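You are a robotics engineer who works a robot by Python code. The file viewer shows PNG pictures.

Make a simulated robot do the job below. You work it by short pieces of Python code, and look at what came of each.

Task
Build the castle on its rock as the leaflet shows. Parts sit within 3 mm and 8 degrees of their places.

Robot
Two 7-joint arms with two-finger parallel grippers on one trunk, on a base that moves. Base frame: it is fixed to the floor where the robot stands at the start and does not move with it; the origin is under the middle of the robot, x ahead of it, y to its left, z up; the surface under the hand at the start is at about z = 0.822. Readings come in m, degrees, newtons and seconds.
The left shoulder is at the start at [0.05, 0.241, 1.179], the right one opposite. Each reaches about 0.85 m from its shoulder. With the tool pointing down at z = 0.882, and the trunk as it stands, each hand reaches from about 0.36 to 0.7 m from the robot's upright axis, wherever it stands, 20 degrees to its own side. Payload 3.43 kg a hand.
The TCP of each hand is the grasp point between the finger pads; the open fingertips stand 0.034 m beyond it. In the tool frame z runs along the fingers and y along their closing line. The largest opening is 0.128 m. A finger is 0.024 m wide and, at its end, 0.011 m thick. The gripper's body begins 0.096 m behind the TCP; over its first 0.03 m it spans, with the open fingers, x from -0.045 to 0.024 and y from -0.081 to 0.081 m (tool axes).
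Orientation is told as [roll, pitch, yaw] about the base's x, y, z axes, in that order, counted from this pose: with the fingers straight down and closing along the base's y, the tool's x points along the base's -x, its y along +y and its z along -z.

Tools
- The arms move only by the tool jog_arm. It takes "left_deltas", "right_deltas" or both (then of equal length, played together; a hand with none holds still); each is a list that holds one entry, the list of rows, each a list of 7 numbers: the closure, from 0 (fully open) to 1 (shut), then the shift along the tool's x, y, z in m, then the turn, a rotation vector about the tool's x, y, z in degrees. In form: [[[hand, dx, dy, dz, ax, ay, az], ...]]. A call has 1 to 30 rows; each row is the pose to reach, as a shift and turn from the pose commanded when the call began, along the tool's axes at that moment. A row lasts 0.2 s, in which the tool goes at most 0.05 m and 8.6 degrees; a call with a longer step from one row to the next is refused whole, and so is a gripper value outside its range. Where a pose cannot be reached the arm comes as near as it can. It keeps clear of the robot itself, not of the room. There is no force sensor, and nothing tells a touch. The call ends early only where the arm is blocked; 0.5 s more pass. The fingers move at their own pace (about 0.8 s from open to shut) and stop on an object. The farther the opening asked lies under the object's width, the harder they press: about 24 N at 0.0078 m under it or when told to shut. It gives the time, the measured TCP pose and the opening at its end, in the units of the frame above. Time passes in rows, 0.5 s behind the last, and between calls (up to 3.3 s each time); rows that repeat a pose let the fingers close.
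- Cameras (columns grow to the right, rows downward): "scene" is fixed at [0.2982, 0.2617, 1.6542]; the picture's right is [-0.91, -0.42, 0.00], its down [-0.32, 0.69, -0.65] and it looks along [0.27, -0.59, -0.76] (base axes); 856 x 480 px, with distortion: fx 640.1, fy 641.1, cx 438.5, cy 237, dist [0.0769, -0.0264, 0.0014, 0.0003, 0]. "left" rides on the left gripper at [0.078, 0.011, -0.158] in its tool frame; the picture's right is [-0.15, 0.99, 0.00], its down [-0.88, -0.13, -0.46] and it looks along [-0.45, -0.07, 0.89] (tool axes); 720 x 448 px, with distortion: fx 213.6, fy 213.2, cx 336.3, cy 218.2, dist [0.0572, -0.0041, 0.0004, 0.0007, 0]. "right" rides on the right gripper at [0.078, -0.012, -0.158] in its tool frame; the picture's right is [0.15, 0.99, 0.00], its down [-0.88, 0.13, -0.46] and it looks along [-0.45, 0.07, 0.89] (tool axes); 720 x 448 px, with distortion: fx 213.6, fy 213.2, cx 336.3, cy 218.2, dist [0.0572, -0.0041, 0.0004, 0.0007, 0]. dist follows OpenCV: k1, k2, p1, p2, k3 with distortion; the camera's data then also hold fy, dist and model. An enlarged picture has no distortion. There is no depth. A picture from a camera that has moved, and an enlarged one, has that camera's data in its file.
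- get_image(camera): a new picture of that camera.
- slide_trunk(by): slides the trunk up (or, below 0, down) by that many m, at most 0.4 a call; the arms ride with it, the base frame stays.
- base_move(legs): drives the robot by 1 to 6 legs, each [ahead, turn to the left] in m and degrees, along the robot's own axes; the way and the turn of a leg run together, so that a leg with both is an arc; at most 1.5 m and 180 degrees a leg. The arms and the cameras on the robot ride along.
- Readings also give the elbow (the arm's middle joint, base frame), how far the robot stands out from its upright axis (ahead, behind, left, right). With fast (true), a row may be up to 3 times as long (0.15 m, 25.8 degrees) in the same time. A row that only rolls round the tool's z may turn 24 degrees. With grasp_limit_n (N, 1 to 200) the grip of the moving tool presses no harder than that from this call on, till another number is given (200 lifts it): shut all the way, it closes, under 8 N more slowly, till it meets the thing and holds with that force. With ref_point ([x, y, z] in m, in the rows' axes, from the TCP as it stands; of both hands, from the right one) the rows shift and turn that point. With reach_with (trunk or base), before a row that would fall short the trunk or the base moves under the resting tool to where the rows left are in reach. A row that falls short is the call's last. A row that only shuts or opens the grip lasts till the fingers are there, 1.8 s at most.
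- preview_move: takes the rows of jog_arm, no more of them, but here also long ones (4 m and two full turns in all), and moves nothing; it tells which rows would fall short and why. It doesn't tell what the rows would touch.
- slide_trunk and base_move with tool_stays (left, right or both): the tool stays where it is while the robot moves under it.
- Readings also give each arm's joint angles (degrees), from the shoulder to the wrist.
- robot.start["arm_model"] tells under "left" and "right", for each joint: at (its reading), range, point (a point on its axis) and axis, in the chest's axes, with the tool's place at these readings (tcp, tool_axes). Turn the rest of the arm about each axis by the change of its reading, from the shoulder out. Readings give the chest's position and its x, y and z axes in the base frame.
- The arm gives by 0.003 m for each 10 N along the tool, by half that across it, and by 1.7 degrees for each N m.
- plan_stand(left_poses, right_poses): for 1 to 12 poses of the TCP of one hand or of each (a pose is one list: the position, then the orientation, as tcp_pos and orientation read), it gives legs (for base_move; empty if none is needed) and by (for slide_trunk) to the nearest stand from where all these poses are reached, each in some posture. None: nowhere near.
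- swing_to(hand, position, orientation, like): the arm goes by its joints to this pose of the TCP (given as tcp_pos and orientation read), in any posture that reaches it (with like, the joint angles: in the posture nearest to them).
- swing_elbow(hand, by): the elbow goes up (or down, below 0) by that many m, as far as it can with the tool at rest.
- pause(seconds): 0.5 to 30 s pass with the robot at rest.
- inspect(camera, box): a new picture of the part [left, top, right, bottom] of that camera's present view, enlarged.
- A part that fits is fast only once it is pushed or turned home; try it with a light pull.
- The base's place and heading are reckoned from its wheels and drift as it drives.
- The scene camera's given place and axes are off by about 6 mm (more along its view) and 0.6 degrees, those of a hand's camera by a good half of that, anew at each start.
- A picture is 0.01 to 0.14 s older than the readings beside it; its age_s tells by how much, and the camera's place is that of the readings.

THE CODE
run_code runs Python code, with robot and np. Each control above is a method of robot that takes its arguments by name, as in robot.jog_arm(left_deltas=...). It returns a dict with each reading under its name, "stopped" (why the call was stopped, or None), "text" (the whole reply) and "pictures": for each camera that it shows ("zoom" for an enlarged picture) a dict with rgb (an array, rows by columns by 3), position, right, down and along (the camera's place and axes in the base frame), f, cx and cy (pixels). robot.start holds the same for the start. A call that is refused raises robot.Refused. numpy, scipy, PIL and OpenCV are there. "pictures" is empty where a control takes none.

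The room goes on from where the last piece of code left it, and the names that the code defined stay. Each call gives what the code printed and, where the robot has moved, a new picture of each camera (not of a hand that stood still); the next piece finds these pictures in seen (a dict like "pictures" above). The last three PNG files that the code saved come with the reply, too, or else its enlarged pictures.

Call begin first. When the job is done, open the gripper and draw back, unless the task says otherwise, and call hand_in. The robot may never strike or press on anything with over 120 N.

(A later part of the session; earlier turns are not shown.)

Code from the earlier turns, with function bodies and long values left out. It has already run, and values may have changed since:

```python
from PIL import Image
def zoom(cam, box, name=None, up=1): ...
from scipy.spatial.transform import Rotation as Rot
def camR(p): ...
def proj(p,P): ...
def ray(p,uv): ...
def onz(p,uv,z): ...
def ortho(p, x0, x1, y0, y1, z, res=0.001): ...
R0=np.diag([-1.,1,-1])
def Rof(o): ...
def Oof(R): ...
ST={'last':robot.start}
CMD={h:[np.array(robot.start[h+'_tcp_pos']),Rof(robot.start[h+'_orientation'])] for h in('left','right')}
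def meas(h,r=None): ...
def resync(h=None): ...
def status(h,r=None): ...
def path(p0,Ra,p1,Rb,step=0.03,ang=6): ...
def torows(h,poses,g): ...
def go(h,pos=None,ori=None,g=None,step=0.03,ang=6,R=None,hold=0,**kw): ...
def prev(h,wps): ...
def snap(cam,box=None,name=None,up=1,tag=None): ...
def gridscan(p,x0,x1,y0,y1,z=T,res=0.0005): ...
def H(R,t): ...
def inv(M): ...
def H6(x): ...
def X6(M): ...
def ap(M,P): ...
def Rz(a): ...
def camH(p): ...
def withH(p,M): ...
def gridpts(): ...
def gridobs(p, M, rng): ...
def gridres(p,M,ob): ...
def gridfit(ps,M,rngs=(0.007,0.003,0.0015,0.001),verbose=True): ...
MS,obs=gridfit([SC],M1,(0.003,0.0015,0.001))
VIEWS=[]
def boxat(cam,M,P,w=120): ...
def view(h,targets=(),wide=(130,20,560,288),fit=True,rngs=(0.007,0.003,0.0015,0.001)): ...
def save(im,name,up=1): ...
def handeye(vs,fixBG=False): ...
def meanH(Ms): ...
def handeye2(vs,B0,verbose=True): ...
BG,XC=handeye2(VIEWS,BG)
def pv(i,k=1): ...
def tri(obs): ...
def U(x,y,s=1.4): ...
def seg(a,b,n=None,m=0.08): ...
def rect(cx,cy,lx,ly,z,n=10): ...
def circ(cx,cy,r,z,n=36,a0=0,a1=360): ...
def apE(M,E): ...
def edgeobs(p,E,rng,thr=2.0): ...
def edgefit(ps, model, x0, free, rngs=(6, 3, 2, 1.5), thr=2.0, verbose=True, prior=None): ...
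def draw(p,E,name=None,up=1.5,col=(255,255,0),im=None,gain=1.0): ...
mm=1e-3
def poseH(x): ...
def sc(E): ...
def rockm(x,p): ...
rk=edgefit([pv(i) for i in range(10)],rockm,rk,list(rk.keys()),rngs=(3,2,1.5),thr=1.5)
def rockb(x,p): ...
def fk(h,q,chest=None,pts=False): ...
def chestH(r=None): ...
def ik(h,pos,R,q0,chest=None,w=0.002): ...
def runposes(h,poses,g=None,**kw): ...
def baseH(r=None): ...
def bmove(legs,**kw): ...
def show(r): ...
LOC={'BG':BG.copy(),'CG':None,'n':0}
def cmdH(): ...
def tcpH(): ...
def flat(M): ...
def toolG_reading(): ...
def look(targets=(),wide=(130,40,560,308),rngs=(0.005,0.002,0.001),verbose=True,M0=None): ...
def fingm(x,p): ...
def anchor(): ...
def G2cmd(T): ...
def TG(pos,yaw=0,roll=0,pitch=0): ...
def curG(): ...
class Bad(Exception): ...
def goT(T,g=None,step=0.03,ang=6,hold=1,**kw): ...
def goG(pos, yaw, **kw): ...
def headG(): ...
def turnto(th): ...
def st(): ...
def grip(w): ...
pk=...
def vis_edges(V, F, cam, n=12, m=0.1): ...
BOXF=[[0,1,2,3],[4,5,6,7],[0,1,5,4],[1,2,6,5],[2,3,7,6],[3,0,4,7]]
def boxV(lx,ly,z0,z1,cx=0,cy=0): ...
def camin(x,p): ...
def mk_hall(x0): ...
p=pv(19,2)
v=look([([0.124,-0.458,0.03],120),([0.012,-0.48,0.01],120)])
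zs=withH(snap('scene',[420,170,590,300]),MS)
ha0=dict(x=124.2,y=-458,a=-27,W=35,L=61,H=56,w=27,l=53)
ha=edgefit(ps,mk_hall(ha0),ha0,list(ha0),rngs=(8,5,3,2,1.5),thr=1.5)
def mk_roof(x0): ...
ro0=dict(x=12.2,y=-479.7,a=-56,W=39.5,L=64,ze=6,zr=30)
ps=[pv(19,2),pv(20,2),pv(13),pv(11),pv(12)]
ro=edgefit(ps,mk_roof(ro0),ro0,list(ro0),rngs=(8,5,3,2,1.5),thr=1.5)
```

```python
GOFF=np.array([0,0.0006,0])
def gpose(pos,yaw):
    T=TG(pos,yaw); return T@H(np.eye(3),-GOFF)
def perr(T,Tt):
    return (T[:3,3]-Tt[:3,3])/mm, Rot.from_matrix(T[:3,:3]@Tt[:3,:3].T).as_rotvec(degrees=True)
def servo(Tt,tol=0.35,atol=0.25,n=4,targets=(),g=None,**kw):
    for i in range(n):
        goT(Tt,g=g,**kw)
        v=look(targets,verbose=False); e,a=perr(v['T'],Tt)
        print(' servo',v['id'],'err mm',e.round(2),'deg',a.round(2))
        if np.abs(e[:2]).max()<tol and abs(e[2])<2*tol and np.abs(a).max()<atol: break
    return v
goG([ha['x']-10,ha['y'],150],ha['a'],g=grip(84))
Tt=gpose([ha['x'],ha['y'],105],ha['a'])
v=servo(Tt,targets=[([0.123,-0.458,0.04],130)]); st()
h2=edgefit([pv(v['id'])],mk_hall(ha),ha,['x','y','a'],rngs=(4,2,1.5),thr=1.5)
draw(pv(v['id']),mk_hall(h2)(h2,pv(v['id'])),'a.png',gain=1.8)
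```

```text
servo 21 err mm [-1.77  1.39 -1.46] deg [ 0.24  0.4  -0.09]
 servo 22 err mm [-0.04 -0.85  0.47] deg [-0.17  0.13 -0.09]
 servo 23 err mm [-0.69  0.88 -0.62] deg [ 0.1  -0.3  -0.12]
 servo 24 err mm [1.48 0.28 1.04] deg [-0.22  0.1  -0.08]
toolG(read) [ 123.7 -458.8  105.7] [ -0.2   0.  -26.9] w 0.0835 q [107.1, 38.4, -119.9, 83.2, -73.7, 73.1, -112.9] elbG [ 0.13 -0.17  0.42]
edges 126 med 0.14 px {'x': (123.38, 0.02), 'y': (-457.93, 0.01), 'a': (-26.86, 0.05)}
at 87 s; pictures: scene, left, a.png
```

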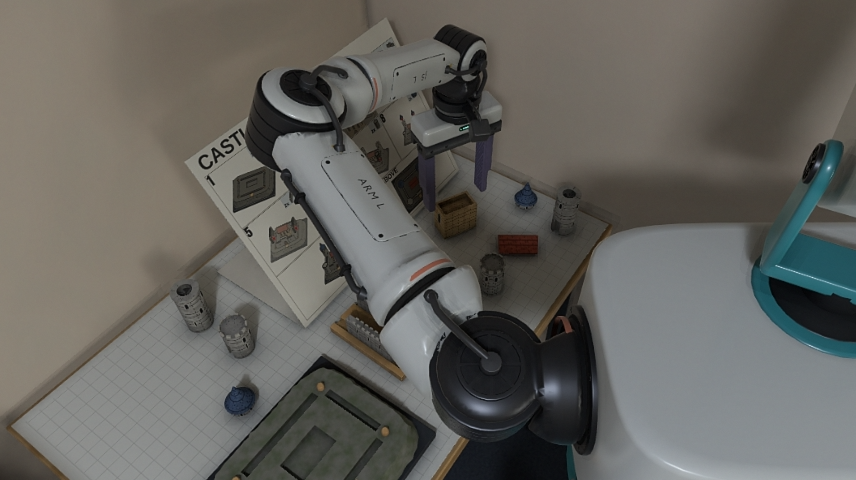

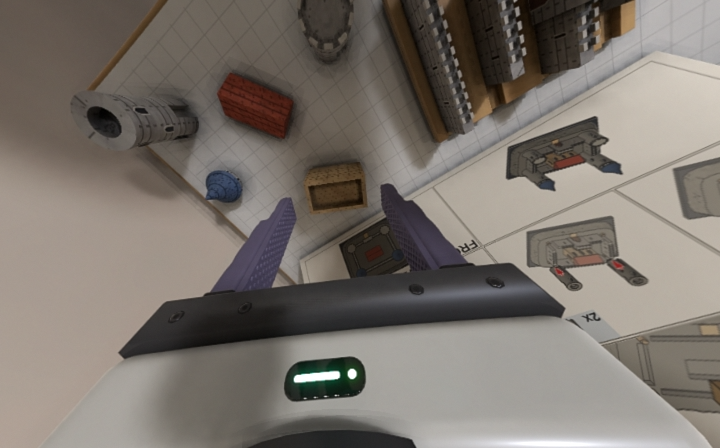

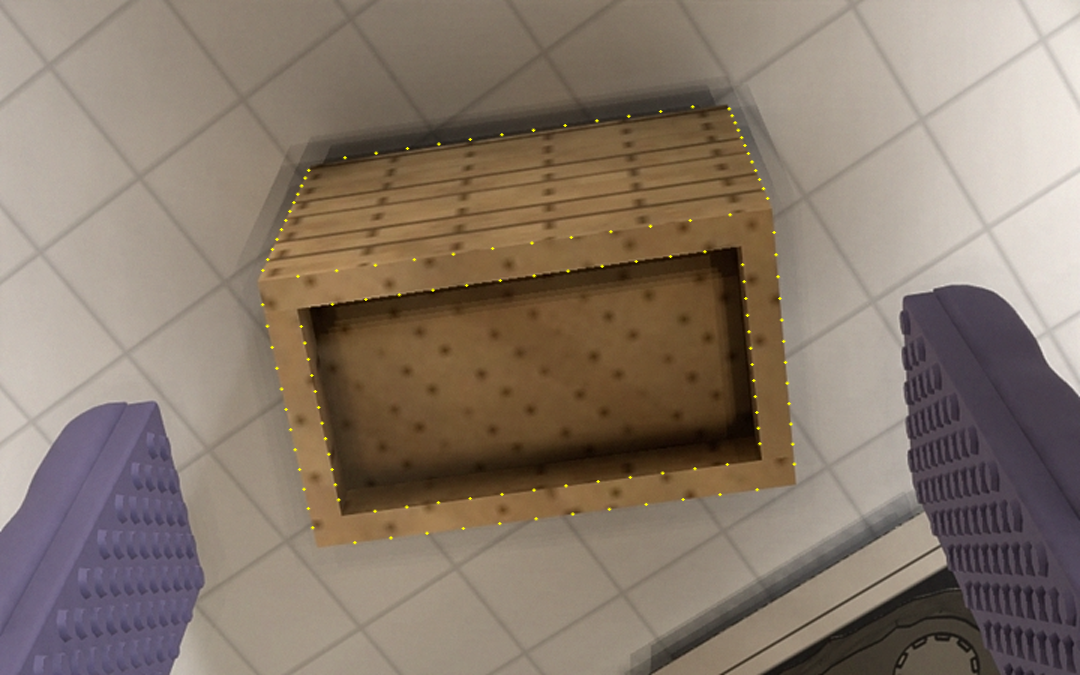

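```python
def rep(tag):
    Tp=LOC['T'].copy(); v=look(verbose=False); e,a=perr(v['T'],Tp); r=ST['last']
    print('%-14s'%tag,'d',e.round(2),a.round(2),'q',r['left_joint angles'],'chest',r['chest position'],'t',r['clock']); return v
def rel(d,rv=(0,0,0),**kw):
    T=curG(); T[:3,3]+=np.array(d)*mm; T[:3,:3]=Rot.from_rotvec(rv,degrees=True).as_matrix()@T[:3,:3]; return goT(T,**kw)
rep('nothing')
ST['last']=robot.pause(seconds=2); rep('pause2')
rel([0,0,0],hold=0); rep('zero')
rel([0,0,0],hold=0); rep('zero')
rel([0,0,0],hold=8); rep('zero long')
rel([0,0,0],hold=8); rep('zero long')
for i in range(3): rel([-0.5,0,0],hold=0); rep('u-0.5')
for i in range(3): rel([0.5,0,0],hold=0); rep('u+0.5')
for i in range(2): rel([0,0.5,0],hold=0); rep('v+0.5')
for i in range(3): rel([0,0,-2],hold=0); rep('z-2')
```

```text
nothing        d [0.02 0.09 0.07] [-0.03 -0.01  0.  ] q [107.1, 38.4, -119.9, 83.2, -73.7, 73.1, -112.9] chest [0.1424, -0.0414, 1.1797] t 87.2
pause2         d [-0.32 -0.06 -0.14] [ 0.04  0.   -0.03] q [107.1, 38.4, -119.9, 83.2, -73.7, 73.1, -112.9] chest [0.1424, -0.0415, 1.1797] t 89.2
zero           d [ 0.01  0.   -0.  ] [ 0. -0.  0.] q [107.1, 38.4, -119.9, 83.2, -73.7, 73.1, -112.9] chest [0.1424, -0.0415, 1.1797] t 89.5
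zero           d [ 0.    0.01 -0.  ] [-0.  0.  0.] q [107.1, 38.4, -119.9, 83.2, -73.7, 73.1, -112.9] chest [0.1424, -0.0415, 1.1797] t 89.8
zero long      d [-0.01 -0.    0.  ] [ 0. -0. -0.] q [107.1, 38.4, -119.9, 83.2, -73.7, 73.1, -112.9] chest [0.1424, -0.0415, 1.1797] t 91.7
zero long      d [ 0.02 -0.   -0.01] [0.   0.01 0.  ] q [107.1, 38.4, -119.9, 83.2, -73.7, 73.1, -112.9] chest [0.1424, -0.0415, 1.1797] t 93.6
u-0.5          d [-0.02  0.01  0.01] [-0.   -0.01  0.  ] q [107.1, 38.4, -119.9, 83.2, -73.7, 73.1, -112.9] chest [0.1424, -0.0415, 1.1797] t 93.9
u-0.5          d [ 0.01 -0.01 -0.  ] [ 0.  0. -0.] q [107.1, 38.4, -119.9, 83.2, -73.7, 73.1, -112.9] chest [0.1424, -0.0415, 1.1797] t 94.2
u-0.5          d [-0.73  0.86 -0.08] [ 0.01  0.   -0.01] q [107.2, 38.5, -119.9, 83.5, -73.8, 73.1, -112.8] chest [0.1423, -0.0414, 1.1797] t 94.6
u+0.5          d [0.96 0.53 0.06] [-0.01  0.    0.01] q [107.2, 38.6, -119.9, 83.5, -73.8, 73.1, -112.9] chest [0.1424, -0.0414, 1.1797] t 95.2
u+0.5          d [ 0.82 -0.77  0.09] [-0.01 -0.01  0.02] q [107.1, 38.5, -119.9, 83.1, -73.7, 73.1, -113.1] chest [0.1424, -0.0415, 1.1797] t 95.7
u+0.5          d [-0.15  0.01 -0.05] [ 0.01  0.01 -0.01] q [107.1, 38.5, -119.9, 83.2, -73.7, 73.1, -113.1] chest [0.1424, -0.0415, 1.1797] t 96.0
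v+0.5          d [-0.1  -0.01 -0.07] [ 0.01 -0.   -0.01] q [107.1, 38.5, -119.9, 83.2, -73.8, 73.1, -113.1] chest [0.1424, -0.0415, 1.1797] t 96.3
v+0.5          d [-0.78  0.83 -0.07] [ 0.   -0.   -0.01] q [107.2, 38.6, -119.9, 83.5, -73.8, 73.1, -112.9] chest [0.1423, -0.0414, 1.1797] t 96.8
z-2            d [ 0.89 -0.75 -0.95] [0.   0.01 0.03] q [107.0, 38.5, -119.9, 83.2, -73.8, 73.0, -113.0] chest [0.1424, -0.0415, 1.1797] t 97.3
z-2            d [-1.    0.21 -2.55] [ 0.01  0.   -0.03] q [106.8, 38.5, -119.9, 83.4, -74.0, 72.7, -112.8] chest [0.1424, -0.0415, 1.1797] t 98.0
z-2            d [-0.13  0.18 -2.15] [-0.02  0.    0.02] q [106.5, 38.5, -120.0, 83.4, -74.2, 72.5, -112.7] chest [0.1424, -0.0415, 1.1797] t 98.4
at 98 s; pictures: scene, left, 180_zoom.png, 182_zoom.png, 184_zoom.png
```

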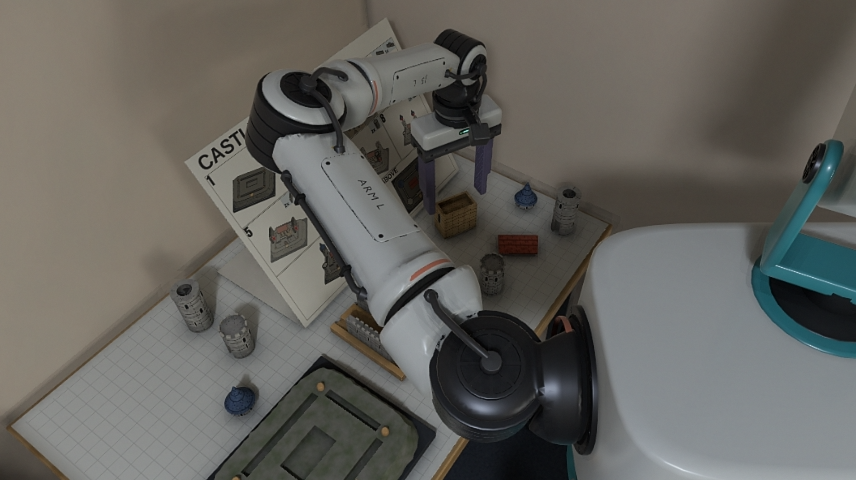

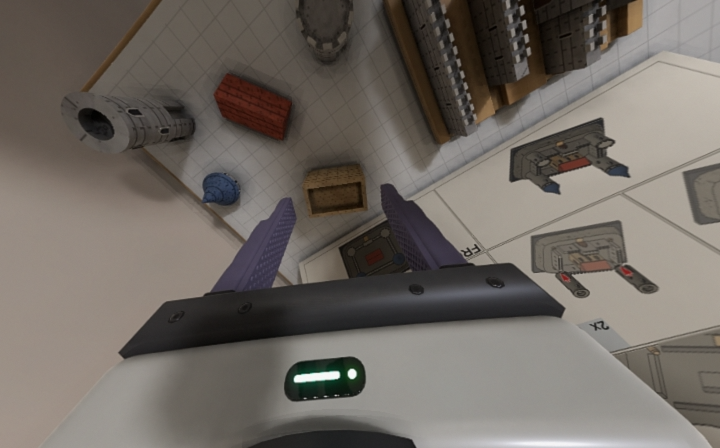

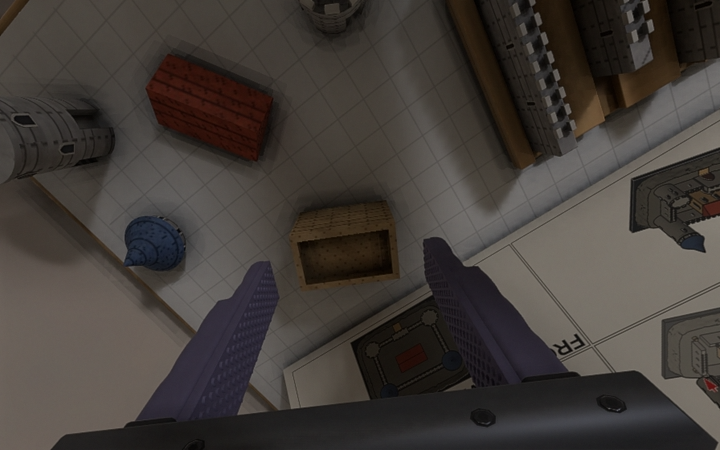

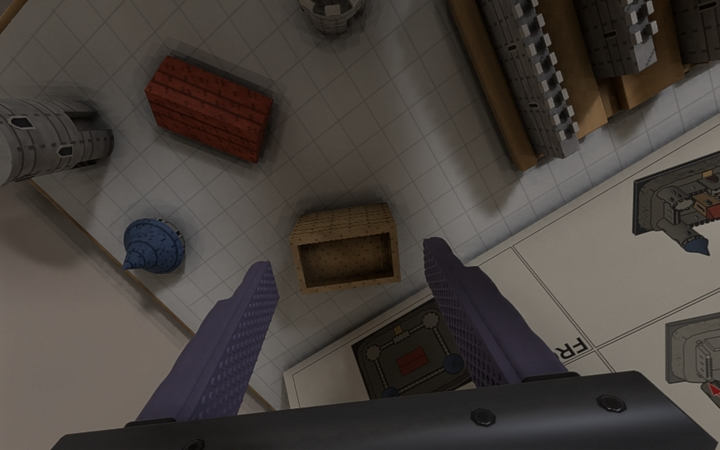

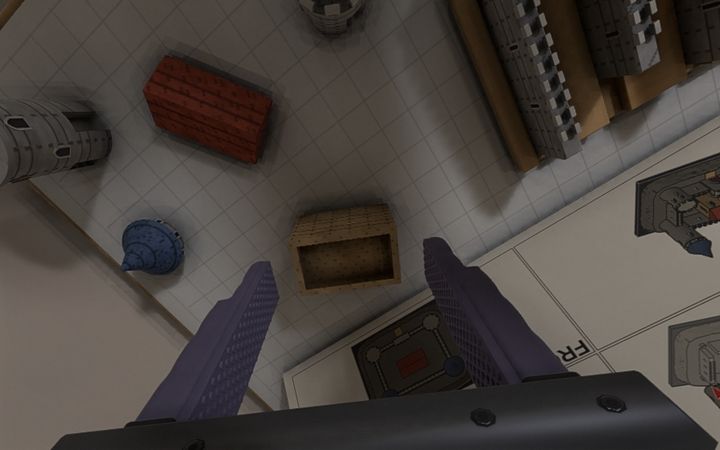

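```python
def approach(Tt,up=10,g=None,settle=4,stepmm=3.5,**kw):
    Tu=Tt.copy(); Tu[2,3]+=up*mm
    p1,R1=G2cmd(Tu); p2,R2=G2cmd(Tt)
    ps=path(CMD['left'][0],CMD['left'][1],p1,R1,0.02,5); ps+=[ps[-1]]
    ps+=path(p1,R1,p2,R2,stepmm*mm,5); ps+=[ps[-1]]*settle
    r=runposes('left',ps,g,**kw)
    if ST['bad']: anchor(); status('left'); raise Bad()
    return r
Tt=gpose([ha['x'],ha['y'],100],ha['a'])
for i in range(6):
    approach(Tt); v=look(verbose=False); e,a=perr(v['T'],Tt); print(e.round(2),a.round(2),ST['last']['left_joint angles'])
rel([0,0,-3],hold=3); rep('z-3')
rel([0,0,-3],hold=3); rep('z-3')
Image.new('RGB',(8,8)).save('a.png')
```

```text
[0.92 0.29 0.21] [ 0.14 -0.28 -0.06] [106.4, 38.0, -119.8, 83.1, -74.5, 72.9, -112.4]
[ 0.07 -0.52  0.15] [-0.16  0.13 -0.06] [106.1, 38.3, -119.3, 83.0, -74.4, 72.9, -112.6]
[-0.86  0.54 -1.05] [0.26 0.42 0.43] [105.8, 38.2, -119.1, 82.8, -74.2, 73.3, -112.3]
[ 0.07 -0.3   0.85] [ 0.13 -0.28 -0.07] [105.9, 38.2, -118.9, 83.1, -75.0, 73.4, -112.2]
[ 2.34 -0.1   0.33] [-0.18  0.11 -0.08] [106.9, 38.1, -120.4, 82.8, -73.6, 72.5, -113.2]
[-0.08  0.69 -0.4 ] [-0.16  0.12 -0.08] [106.8, 38.3, -120.2, 83.4, -73.9, 72.5, -112.7]
z-3            d [ 0.61 -0.83 -3.08] [0.01 0.01 0.01] q [106.3, 38.1, -120.2, 83.0, -74.0, 72.2, -112.8] chest [0.1442, -0.0404, 1.1781] t 110.7
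z-3            d [-1.11 -0.61 -3.87] [ 0.  0. -0.] q [105.9, 37.9, -120.3, 83.0, -74.2, 71.8, -112.6] chest [0.1442, -0.0404, 1.1781] t 111.6
at 112 s; pictures: scene, left, a.png
```

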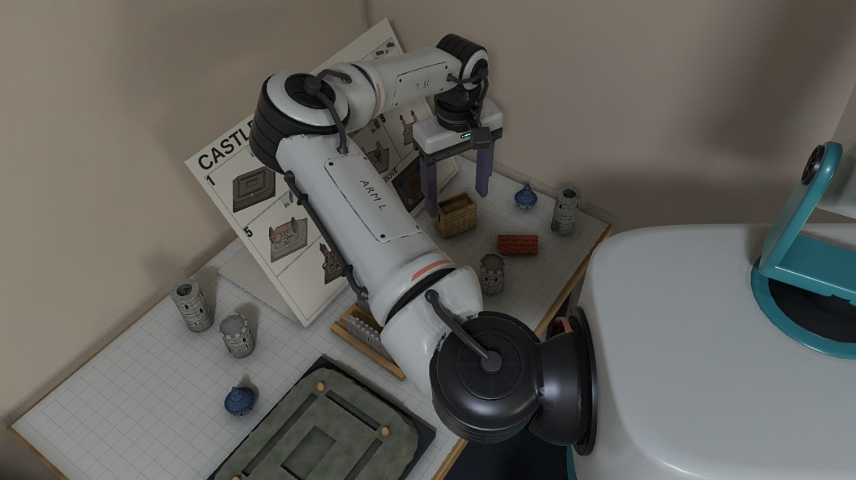

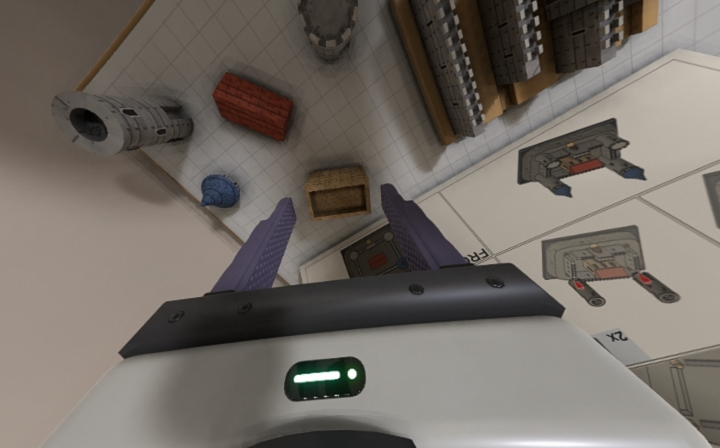

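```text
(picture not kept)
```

```python
RB=inv(baseH())
for v in VIEWS[21:]:
    Tr=RB@LOC['BG']@v['T']; Cr=RB@v['cmd']
    print(v['id'],(Tr[:3,3]*1e3).round(2),Oof(Tr[:3,:3]).round(2),'| cmd',(Cr[:3,3]*1e3).round(2),Oof(Cr[:3,:3]).round(2))
```

```text
21 [529.74 255.29 926.35] [ 0.03  0.46 28.52] | cmd [530.63 256.43 928.32] [-0.06  0.33 28.47]
22 [532.57 255.45 928.29] [-0.21  0.04 28.52] | cmd [532.78 257.1  929.78] [-0.09 -0.13 28.56]
23 [530.77 255.89 927.2 ] [ 0.22 -0.22 28.49] | cmd [532.1  257.61 929.31] [ 0.11 -0.16 28.65]
24 [532.5  257.34 928.86] [-0.25 -0.01 28.54] | cmd [533.22 257.69 929.93] [-0.11  0.06 28.77]
25 [532.44 257.41 928.93] [-0.27 -0.03 28.54] | cmd [533.22 257.69 929.93] [-0.11  0.06 28.77]
26 [532.31 257.11 928.79] [-0.24 -0.01 28.51] | cmd [533.22 257.69 929.93] [-0.11  0.06 28.77]
27 [532.31 257.12 928.79] [-0.23 -0.01 28.51] | cmd [533.22 257.69 929.93] [-0.11  0.06 28.77]
28 [532.3  257.13 928.79] [-0.24 -0.01 28.52] | cmd [533.22 257.69 929.93] [-0.11  0.06 28.77]
29 [532.3  257.11 928.79] [-0.23 -0.01 28.51] | cmd [533.22 257.69 929.93] [-0.11  0.06 28.77]
30 [532.32 257.13 928.78] [-0.24 -0.   28.51] | cmd [533.22 257.69 929.93] [-0.11  0.06 28.77]
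31 [532.3  257.12 928.79] [-0.24 -0.01 28.51] | cmd [532.93 257.27 929.93] [-0.11  0.06 28.77]
32 [532.31 257.12 928.79] [-0.24 -0.01 28.51] | cmd [532.65 256.86 929.93] [-0.11  0.06 28.77]
33 [531.19 257.   928.71] [-0.23 -0.   28.5 ] | cmd [532.37 256.45 929.93] [-0.11  0.06 28.77]
34 [531.3  258.1  928.76] [-0.24 -0.   28.51] | cmd [532.65 256.86 929.93] [-0.11  0.06 28.77]
35 [532.4  258.34 928.85] [-0.25 -0.02 28.53] | cmd [532.93 257.27 929.93] [-0.11  0.06 28.77]
36 [532.31 258.21 928.8 ] [-0.25 -0.01 28.52] | cmd [533.22 257.69 929.93] [-0.11  0.06 28.77]
37 [532.26 258.13 928.73] [-0.24 -0.   28.51] | cmd [532.8  257.97 929.93] [-0.11  0.06 28.77]
38 [531.13 257.95 928.66] [-0.23 -0.   28.5 ] | cmd [532.39 258.25 929.93] [-0.11  0.06 28.77]
39 [532.25 258.26 927.72] [-0.24  0.   28.53] | cmd [532.39 258.25 927.93] [-0.11  0.06 28.77]
40 [531.51 257.55 925.17] [-0.23  0.01 28.5 ] | cmd [532.39 258.25 925.93] [-0.11  0.06 28.77]
41 [531.29 257.54 923.02] [-0.25  0.   28.53] | cmd [532.39 258.25 923.93] [-0.11  0.06 28.77]
42 [532.18 256.88 923.03] [ 0.25 -0.19 28.56] | cmd [533.   256.67 923.72] [ 0.14  0.06 28.85]
43 [532.36 255.72 922.97] [-0.2   0.04 28.55] | cmd [532.71 255.75 923.51] [-0.11  0.25 28.91]
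44 [530.96 255.56 921.77] [ 0.04  0.49 29.05] | cmd [532.24 255.98 923.37] [ 0.08  0.2  28.97]
45 [532.17 255.84 923.67] [ 0.25 -0.19 28.54] | cmd [533.17 256.38 924.41] [ 0.04 -0.29 28.54]
46 [533.31 257.83 923.15] [-0.21  0.02 28.53] | cmd [532.89 256.5  923.57] [-0.2  -0.1  28.61]
47 [531.28 256.29 922.42] [-0.2   0.04 28.54] | cmd [531.48 254.63 923.23] [ 0.   -0.11 28.69]
48 [532.3  256.31 919.34] [-0.2   0.05 28.55] | cmd [531.48 254.63 920.23] [ 0.   -0.11 28.69]
49 [532.17 255.06 915.47] [-0.2   0.05 28.55] | cmd [531.48 254.63 917.23] [ 0.   -0.11 28.69]
at 112 s; pictures: none, as the robot has not moved
```

```python
def robRG():
    # robot axes in G
    return LOC['BG'][:3,:3].T@baseH()[:3,:3]
def lat(d=(0,0,0),k=(0,0,0),g=None,settle=4,n=1,**kw):
    # whole lattice steps in robot axes: d in mm, k in half degrees
    Rb=baseH()[:3,:3]; p0,Ra=CMD['left']
    p1=p0+Rb@np.array(d,float)*mm
    R1=Rb@Rot.from_euler('XYZ',np.array(k,float)*0.5,degrees=True).as_matrix()@Rb.T@Ra
    ps=path(p0,Ra,p1,R1,max(np.linalg.norm(p1-p0)/n,1e-6)+1e-9,6); ps+=[ps[-1]]*settle
    r=runposes('left',ps,g,**kw)
    if ST['bad']: anchor(); status('left'); raise Bad()
    return r
def fine(Tt,n=3,targets=(),tol=0.62,atol=0.33,g=None,verbose=True):
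    for i in range(n+1):
        v=look(targets,verbose=False); e,a=perr(v['T'],Tt); Rr=robRG(); er=Rr.T@e; ar=Rr.T@a
        if verbose: print(' fine',v['id'],'errG',e.round(2),a.round(2))
        d=np.where(np.abs(er)>tol,-np.round(er),0); k=np.where(np.abs(ar)>atol,-np.round(ar*2),0)
        if i==n or (not d.any() and not k.any()): break
        lat(d,k,g=g)
    return v
def close(w,g=1.0):
    go('left',g=grip(w+3),hold=2); go('left',g=grip(w-2),hold=2); go('left',g=g,hold=3)
    print('width',ST['last']['left_width'])
Tt=gpose([123.3,-457.95,62],ha['a'])
goT(Tt,step=0.01,hold=3)
v=fine(Tt)
close(62)
v=look([([0.123,-0.458,0.04],130)]); 
h2=edgefit([pv(v['id'])],mk_hall(ha),ha,['x','y','a'],rngs=(6,3,1.5),thr=1.5)
lat((0,0,30),n=5)
v=look([([0.123,-0.458,0.07],130)]); st()
save(v['ps'][1]['rgb'],'a.png',1.5)
```

```text
fine 50 errG [-0.84  0.84  0.94] [ 0.14 -0.28 -0.11]
 fine 51 errG [-0.35 -0.01  0.  ] [ 0.13 -0.28 -0.11]
width 0.0617
view 52 n 210 r 0.04 prior err [-0.2 -0.1 -0. ] toolG [ 122.66 -458.51   61.99] [  0.21  -0.18 -26.95]
edges 127 med 0.16 px {'x': (123.18, 0.01), 'y': (-458.25, 0.02), 'a': (-26.85, 0.05)}
view 53 n 234 r 0.05 prior err [ 0.5 -0.1 -0.1] toolG [ 122.19 -459.29   91.47] [  0.22  -0.16 -26.95]
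toolG(read) [ 121.8 -459.2   91.5] [  0.2  -0.1 -26.9] w 0.0617 q [105.4, 37.9, -119.6, 83.1, -75.1, 72.3, -112.1] elbG [ 0.13 -0.17  0.41]
at 120 s; pictures: scene, left, a.png
```

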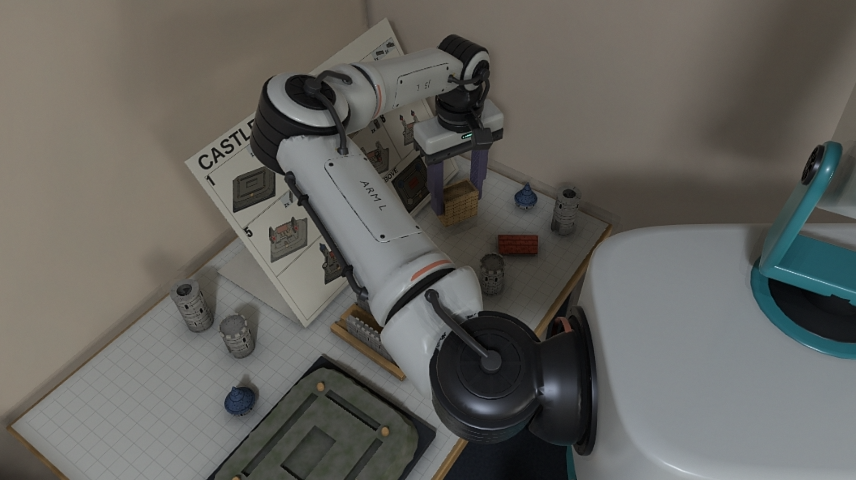

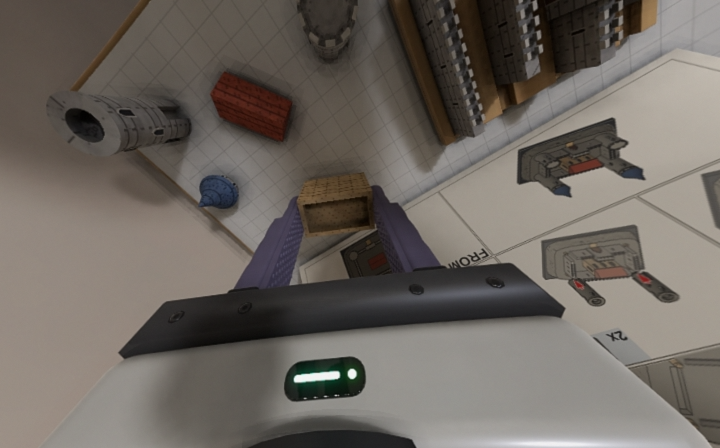

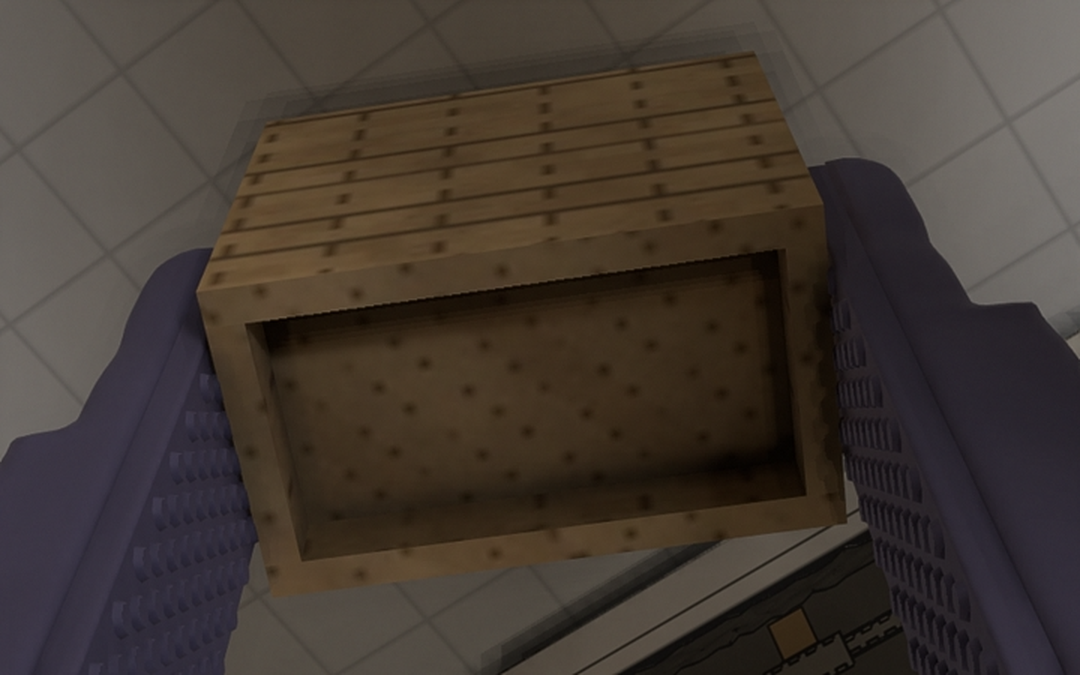

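```python
K0=H(R0,np.zeros(3))
def pK(p): return withH(p,K0@XC['left'])
def H2x(M,base):
    x=dict(base); e=Rot.from_matrix(M[:3,:3]).as_euler('xyz',degrees=True)
    x.update(x=M[0,3]/mm,y=M[1,3]/mm,z=M[2,3]/mm,rx=e[0],ry=e[1],a=e[2]); return {k:float(v) for k,v in x.items()}
P6=['x','y','z','rx','ry','a']
def p6(x): return np.array([x[k] for k in P6]).round(2)
ih0=H2x(K0@inv(VIEWS[52]['T'])@poseH(h2),ha); print(p6(ih0))
for i in (52,53):
    ih=edgefit([pK(VIEWS[i]['ps'][1])],mk_hall(ih0),ih0,P6,rngs=(3,2,1.5),thr=1.5)
draw(pK(VIEWS[53]['ps'][1]),mk_hall(ih0)(ih,pK(VIEWS[53]['ps'][1])),'a.png',gain=1.8)
goG([110,-440,215],ha['a'],step=0.02)
goG([40,-330,215],0); st()
turnto(4); st()
```

```text
[  0.16   0.24 -61.99  -0.21   0.18   0.1 ]
edges 130 med 0.24 px {'x': (0.62, 0.05), 'y': (0.37, 0.07), 'z': (-61.88, 0.09), 'rx': (-0.08, 0.08), 'ry': (-0.3, 0.05), 'a': (0.15, 0.07)}
edges 120 med 0.13 px {'x': (0.13, 0.05), 'y': (0.23, 0.04), 'z': (-61.81, 0.06), 'rx': (-0.24, 0.05), 'ry': (0.14, 0.05), 'a': (0.11, 0.05)}
toolG(read) [  40.1 -327.6  215.7] [-0.1  0.   0.1] w 0.0617 q [130.4, 57.9, -119.0, 119.7, -69.2, 85.8, -69.1] elbG [ 0.13 -0.04  0.47]
base [0.1432, -0.0454, -7.5] stands out [0.445, 0.28, 0.564, 0.387] stopped None
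headG 3.6 baseG [-0.3864 -0.1703] toolG [-27. 113. 216.] [-0.  0. 58.]
toolG(read) [-26.5 113.1 216.2] [-0.1  0.1 58.5] w 0.0617 q [130.4, 58.0, -118.9, 119.7, -69.2, 85.9, -69.2] elbG [-0.22  0.34  0.47]
at 126 s; pictures: scene, right, left, a.png
```

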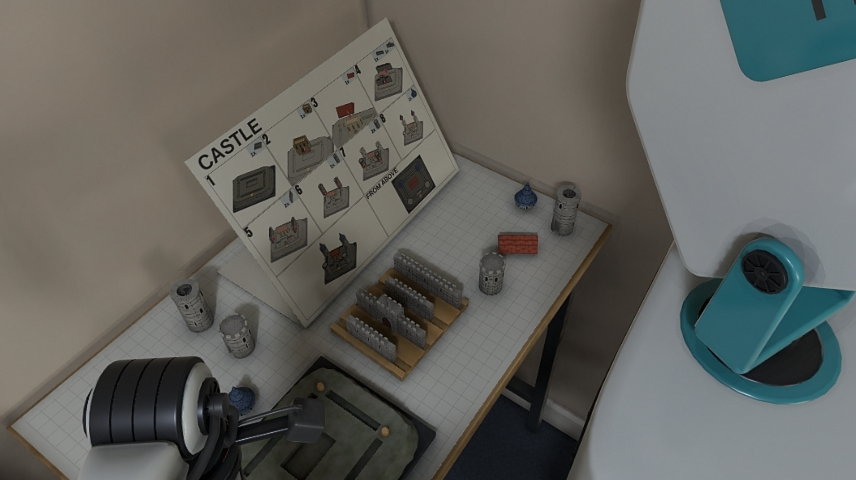

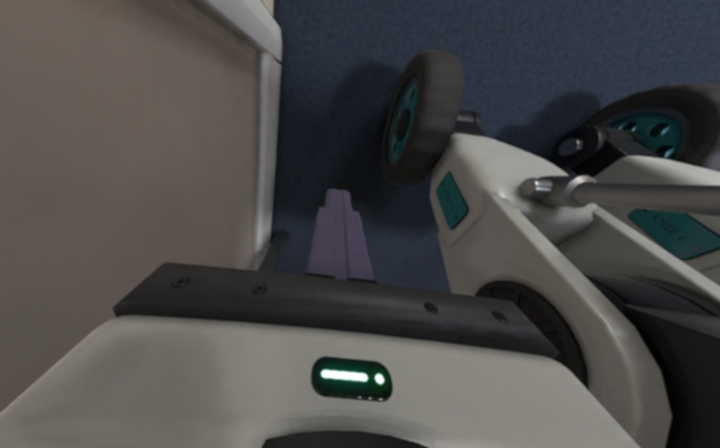

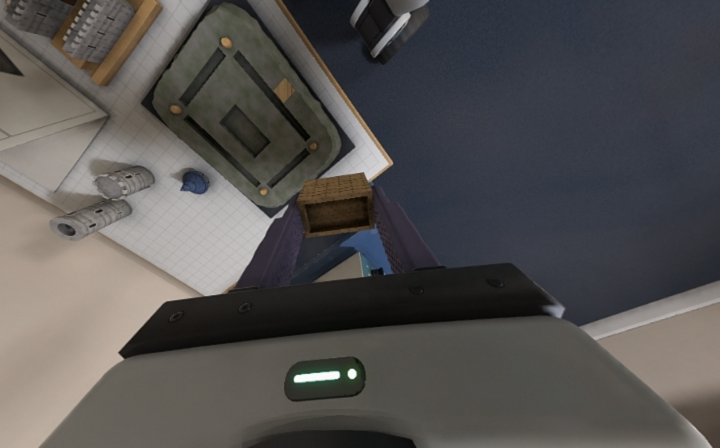

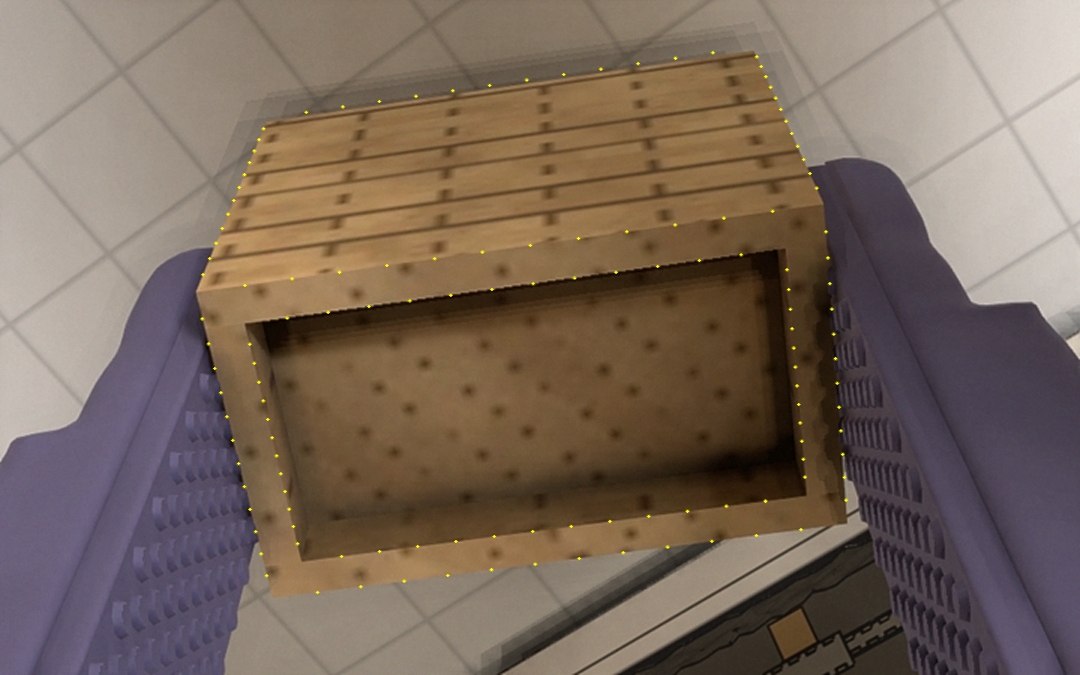

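```python
def toolfor(part,ih): return poseH(part)@inv(poseH(ih))@K0
def partof(T,ih): return H2x(T@K0@poseH(ih),ih)
IH=ih0
goG([44.35,-9.6,200],120); goG([44.35,-9.6,150],180); st()
v=look([([0.044,-0.01,0.06],190)],rngs=(0.008,0.004,0.002,0.001))
r2=edgefit([pv(v['id'])],rockm,rk,['x','y','a'],rngs=(4,2,1.5),thr=2)
draw(pv(v['id']),rockm(rk,None),'a.png',gain=1.5)
z=snap('scene',boxat('scene',MS,[0.044,-0.01,0.11],160),'b.png',1.3)
```

```text
toolG(read) [ 44.  -10.1 149.7] [  -0.1   -0.1 -179.8] w 0.0617 q [123.6, 26.3, -127.8, 104.0, -63.3, 64.9, 58.3] elbG [-0.12  0.21  0.5 ]
view 54 n 388 r 0.03 prior err [ 0.6 -0.7 -0.5] toolG [ 44.57 -10.75 149.18] [ -0.07  -0.24 179.93]
edges 129 med 0.09 px {'x': (36.34, 0.02), 'y': (-9.75, 0.02), 'a': (-0.0, 0.02)}
at 131 s; pictures: scene, left, a.png, b.png
```

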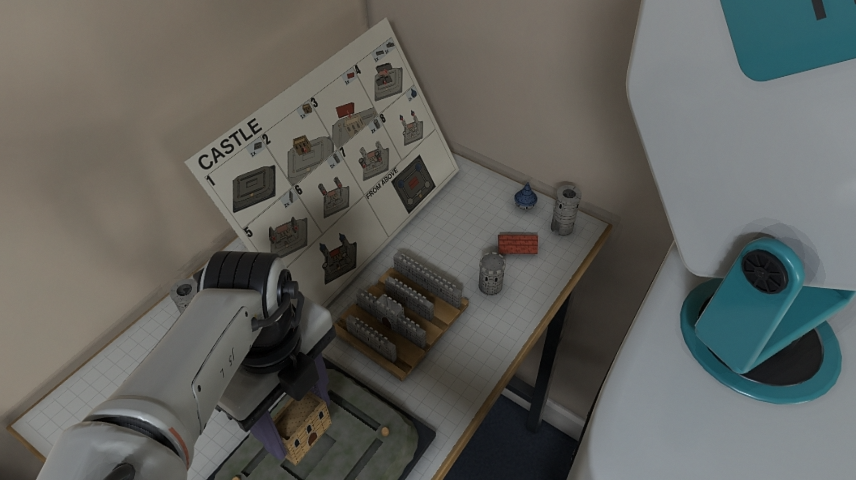

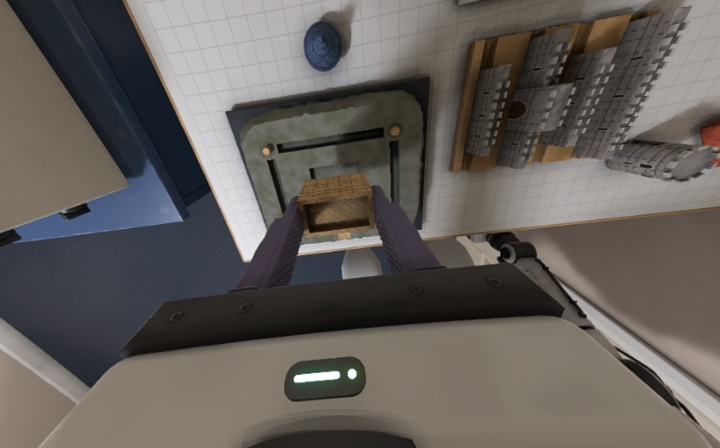

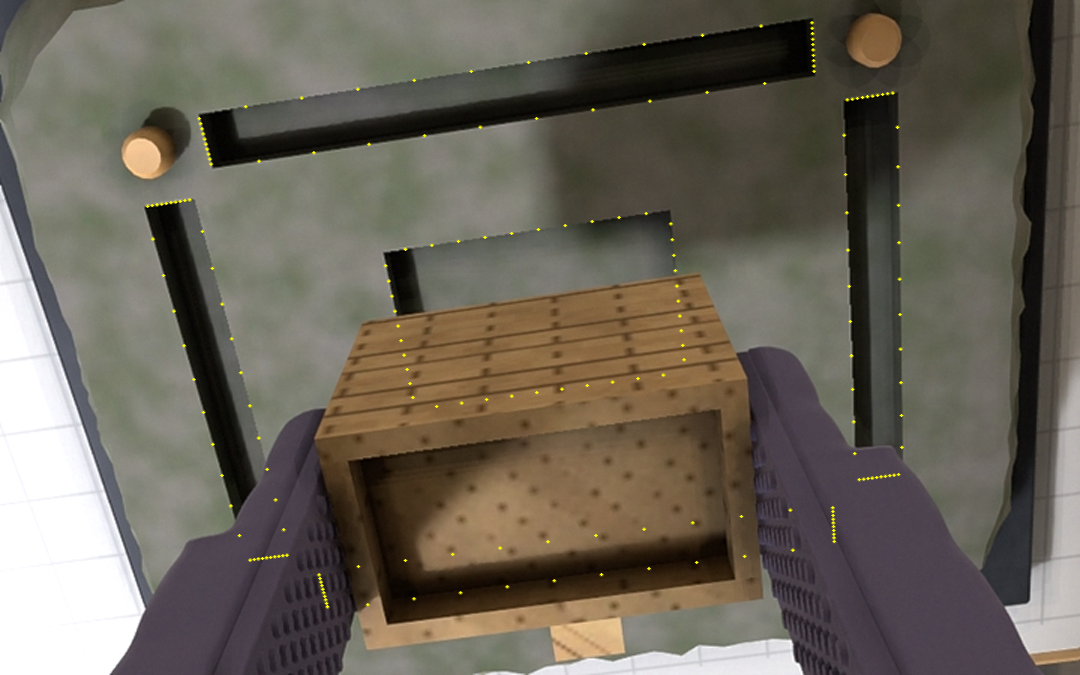

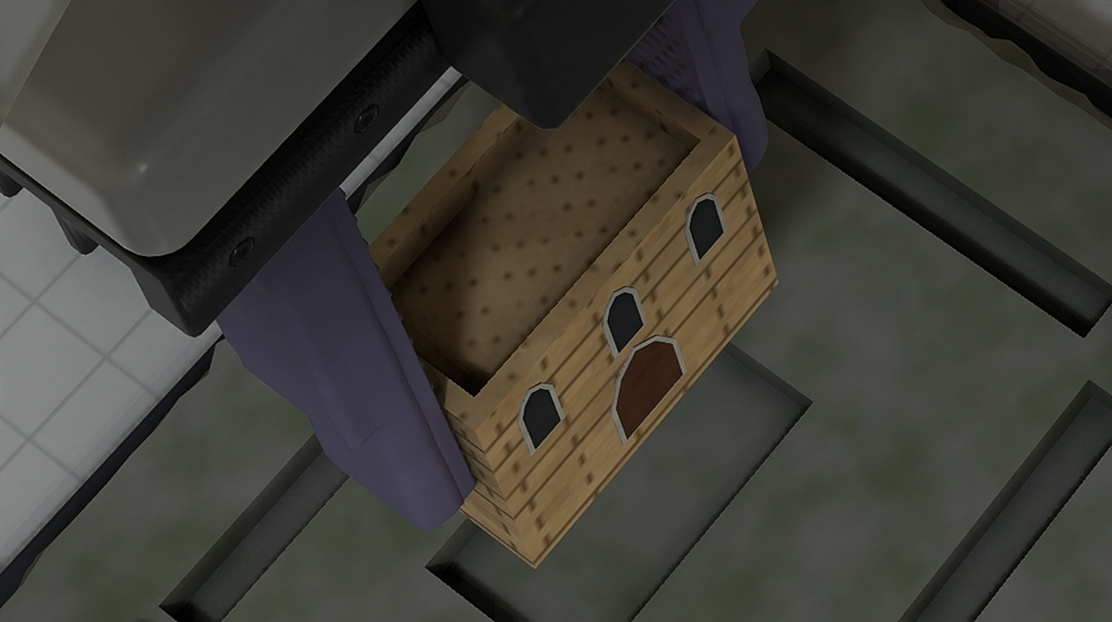

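```python
import itertools
def parterr(T,ih,tgt):
    P=T@K0@poseH(ih); return perr(P,poseH(tgt))
def beststep(T,ih,tgt,half=31,wt=0.35,wxy=(1,1),usez=True):
    e,a=parterr(T,ih,tgt); Rr=robRG(); r=((T@K0@poseH(ih))[:3,3]-T[:3,3])/mm
    best=None; k0=-np.round(Rr.T@a*2)
    for kk in itertools.product((-1,0,1),repeat=3):
        k=k0+kk; w=Rr@k*0.5; e1=e+np.cross(np.radians(w),r); a1=a+w
        d0=-np.round(Rr.T@e1)
        for dd in itertools.product((-1,0,1),repeat=2):
            d=d0+np.array([dd[0],dd[1],0]); 
            if not usez: d[2]=0
            e2=e1+Rr@d
            c=(wxy[0]*e2[0])**2+(wxy[1]*e2[1])**2+wt**2*(a1[0]**2+a1[1]**2)+(np.radians(a1[2])*half)**2+0.03*(np.any(d[:2]!=0) or np.any(k!=0))
            if best is None or c<best[0]: best=(c,d,k,e2,a1)
    return best[1:]
def pfine(tgt,ih,n=3,targets=(),**kw):
    for i in range(n+1):
        v=look(targets,verbose=False); e,a=parterr(v['T'],ih,tgt)
        d,k,e2,a1=beststep(v['T'],ih,tgt,**kw)
        print(' view',v['id'],'part err',e.round(2),a.round(2),'step',d,k,'->',e2.round(2),a1.round(2))
        if i==n or (not d[:2].any() and not k.any() and abs(e[2])<0.9): break
        lat(d,k,settle=5)
    return v
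ROCK=np.array([36.35,-9.6])
tgt=dict(x=ROCK[0]+8,y=ROCK[1],z=46,a=180)
goT(toolfor(tgt,IH),step=0.01,hold=4)
v=look(verbose=True)
tgt['z']=42
goT(toolfor(tgt,IH),step=0.01,hold=4)
v=pfine(tgt,IH,targets=[([0.055,-0.01,0.06],130)])
ih=edgefit([pK(v['ps'][1])],mk_hall(IH),IH,P6,rngs=(3,2,1.5),thr=1.5)
draw(pv(v['id']),rockm(rk,None),'a.png',gain=1.5)
z=snap('scene',boxat('scene',MS,[0.03,-0.01,0.045],143),'b.png',1.3)
```

```text
view 55 n 312 r 0.03 prior err [-0.3 -0.9  0.9] toolG [ 45.02  -9.55 108.45] [  0.3    0.02 179.82]
 view 56 part err [-0.15  0.25 -0.06] [ 0.33  0.11 -0.09] step [0. 0. 0.] [0. 0. 0.] -> [-0.15  0.25 -0.06] [ 0.33  0.11 -0.09]
edges 103 med 0.14 px {'x': (0.57, 0.04), 'y': (0.4, 0.06), 'z': (-61.67, 0.09), 'rx': (-0.05, 0.07), 'ry': (-0.32, 0.04), 'a': (0.15, 0.06)}
at 134 s; pictures: scene, left, a.png, b.png
```

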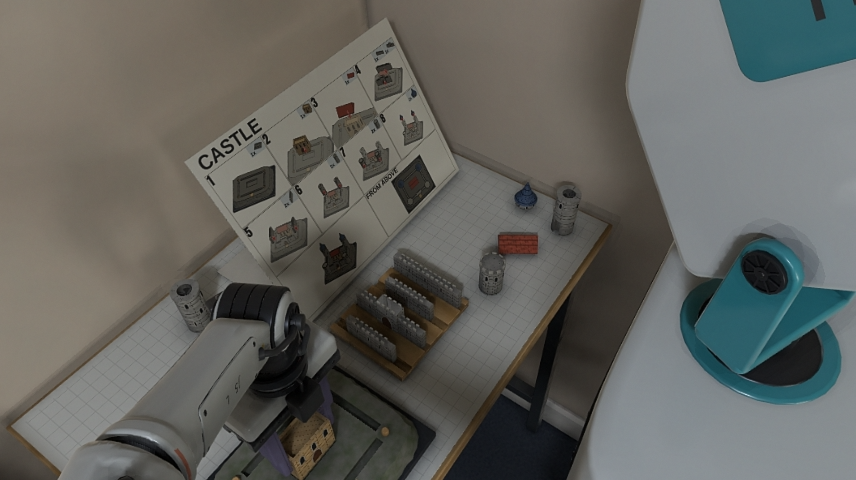

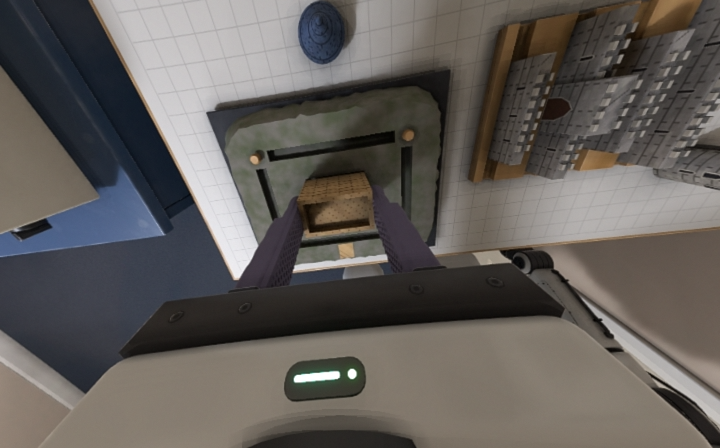

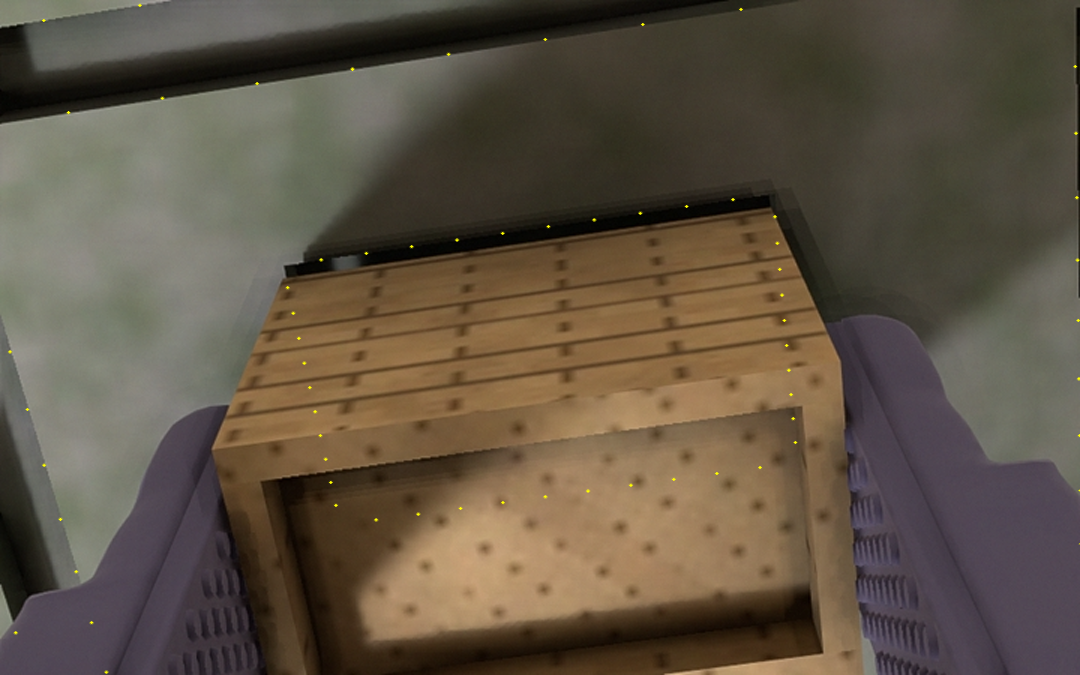

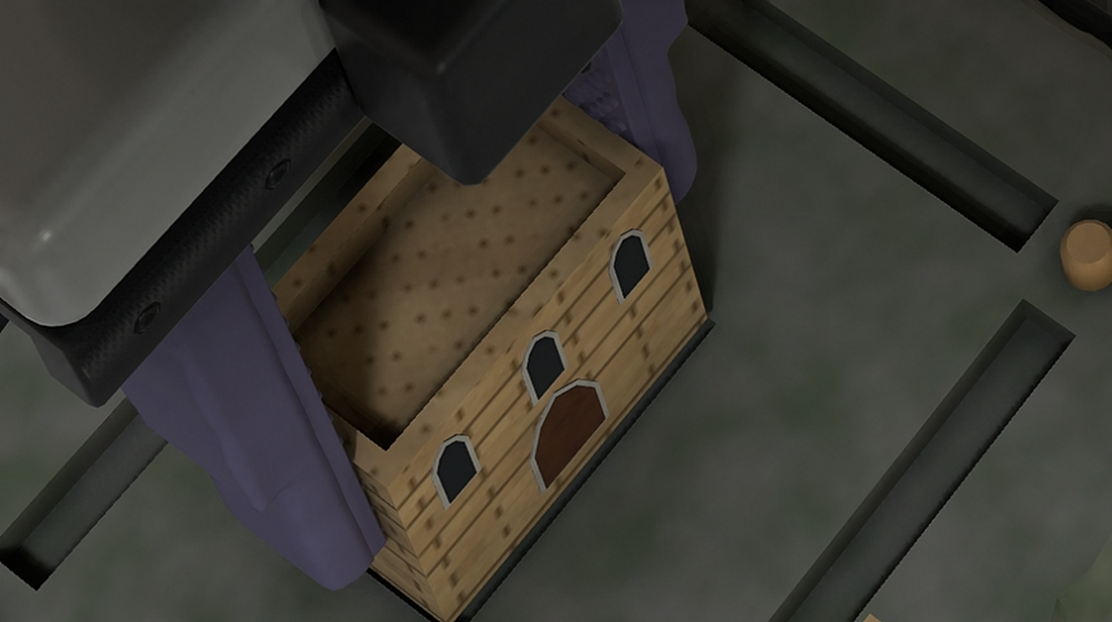

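```python
def down(dz,ih,tgt,targets=(),n=None):
    z0=LOC['T'][2,3]
    lat((0,0,-dz),n=n or max(1,int(abs(dz))//2),settle=5)
    v=look(targets,verbose=False); e,a=parterr(v['T'],ih,tgt)
    print(' view',v['id'],'moved %.2f of %d'%((z0-v['T'][2,3])/mm,dz),'part err',e.round(2),a.round(2),'w',ST['last']['left_width'])
    return v
tgt['z']=32
v=down(4,IH,tgt,[([0.055,-0.01,0.06],130)])
ih=edgefit([pK(v['ps'][1])],mk_hall(IH),IH,['x','y','z','a'],rngs=(3,2,1.5),thr=1.5)
save(v['ps'][1]['rgb'],'a.png',1.5)
```

```text
view 57 moved 3.58 of 4 part err [0.52 0.59 6.36] [ 0.27  0.15 -0.08] w 0.0617
edges 101 med 0.16 px {'x': (0.1, 0.03), 'y': (0.27, 0.01), 'z': (-61.81, 0.07), 'a': (0.09, 0.06)}
at 136 s; pictures: scene, left, a.png
```

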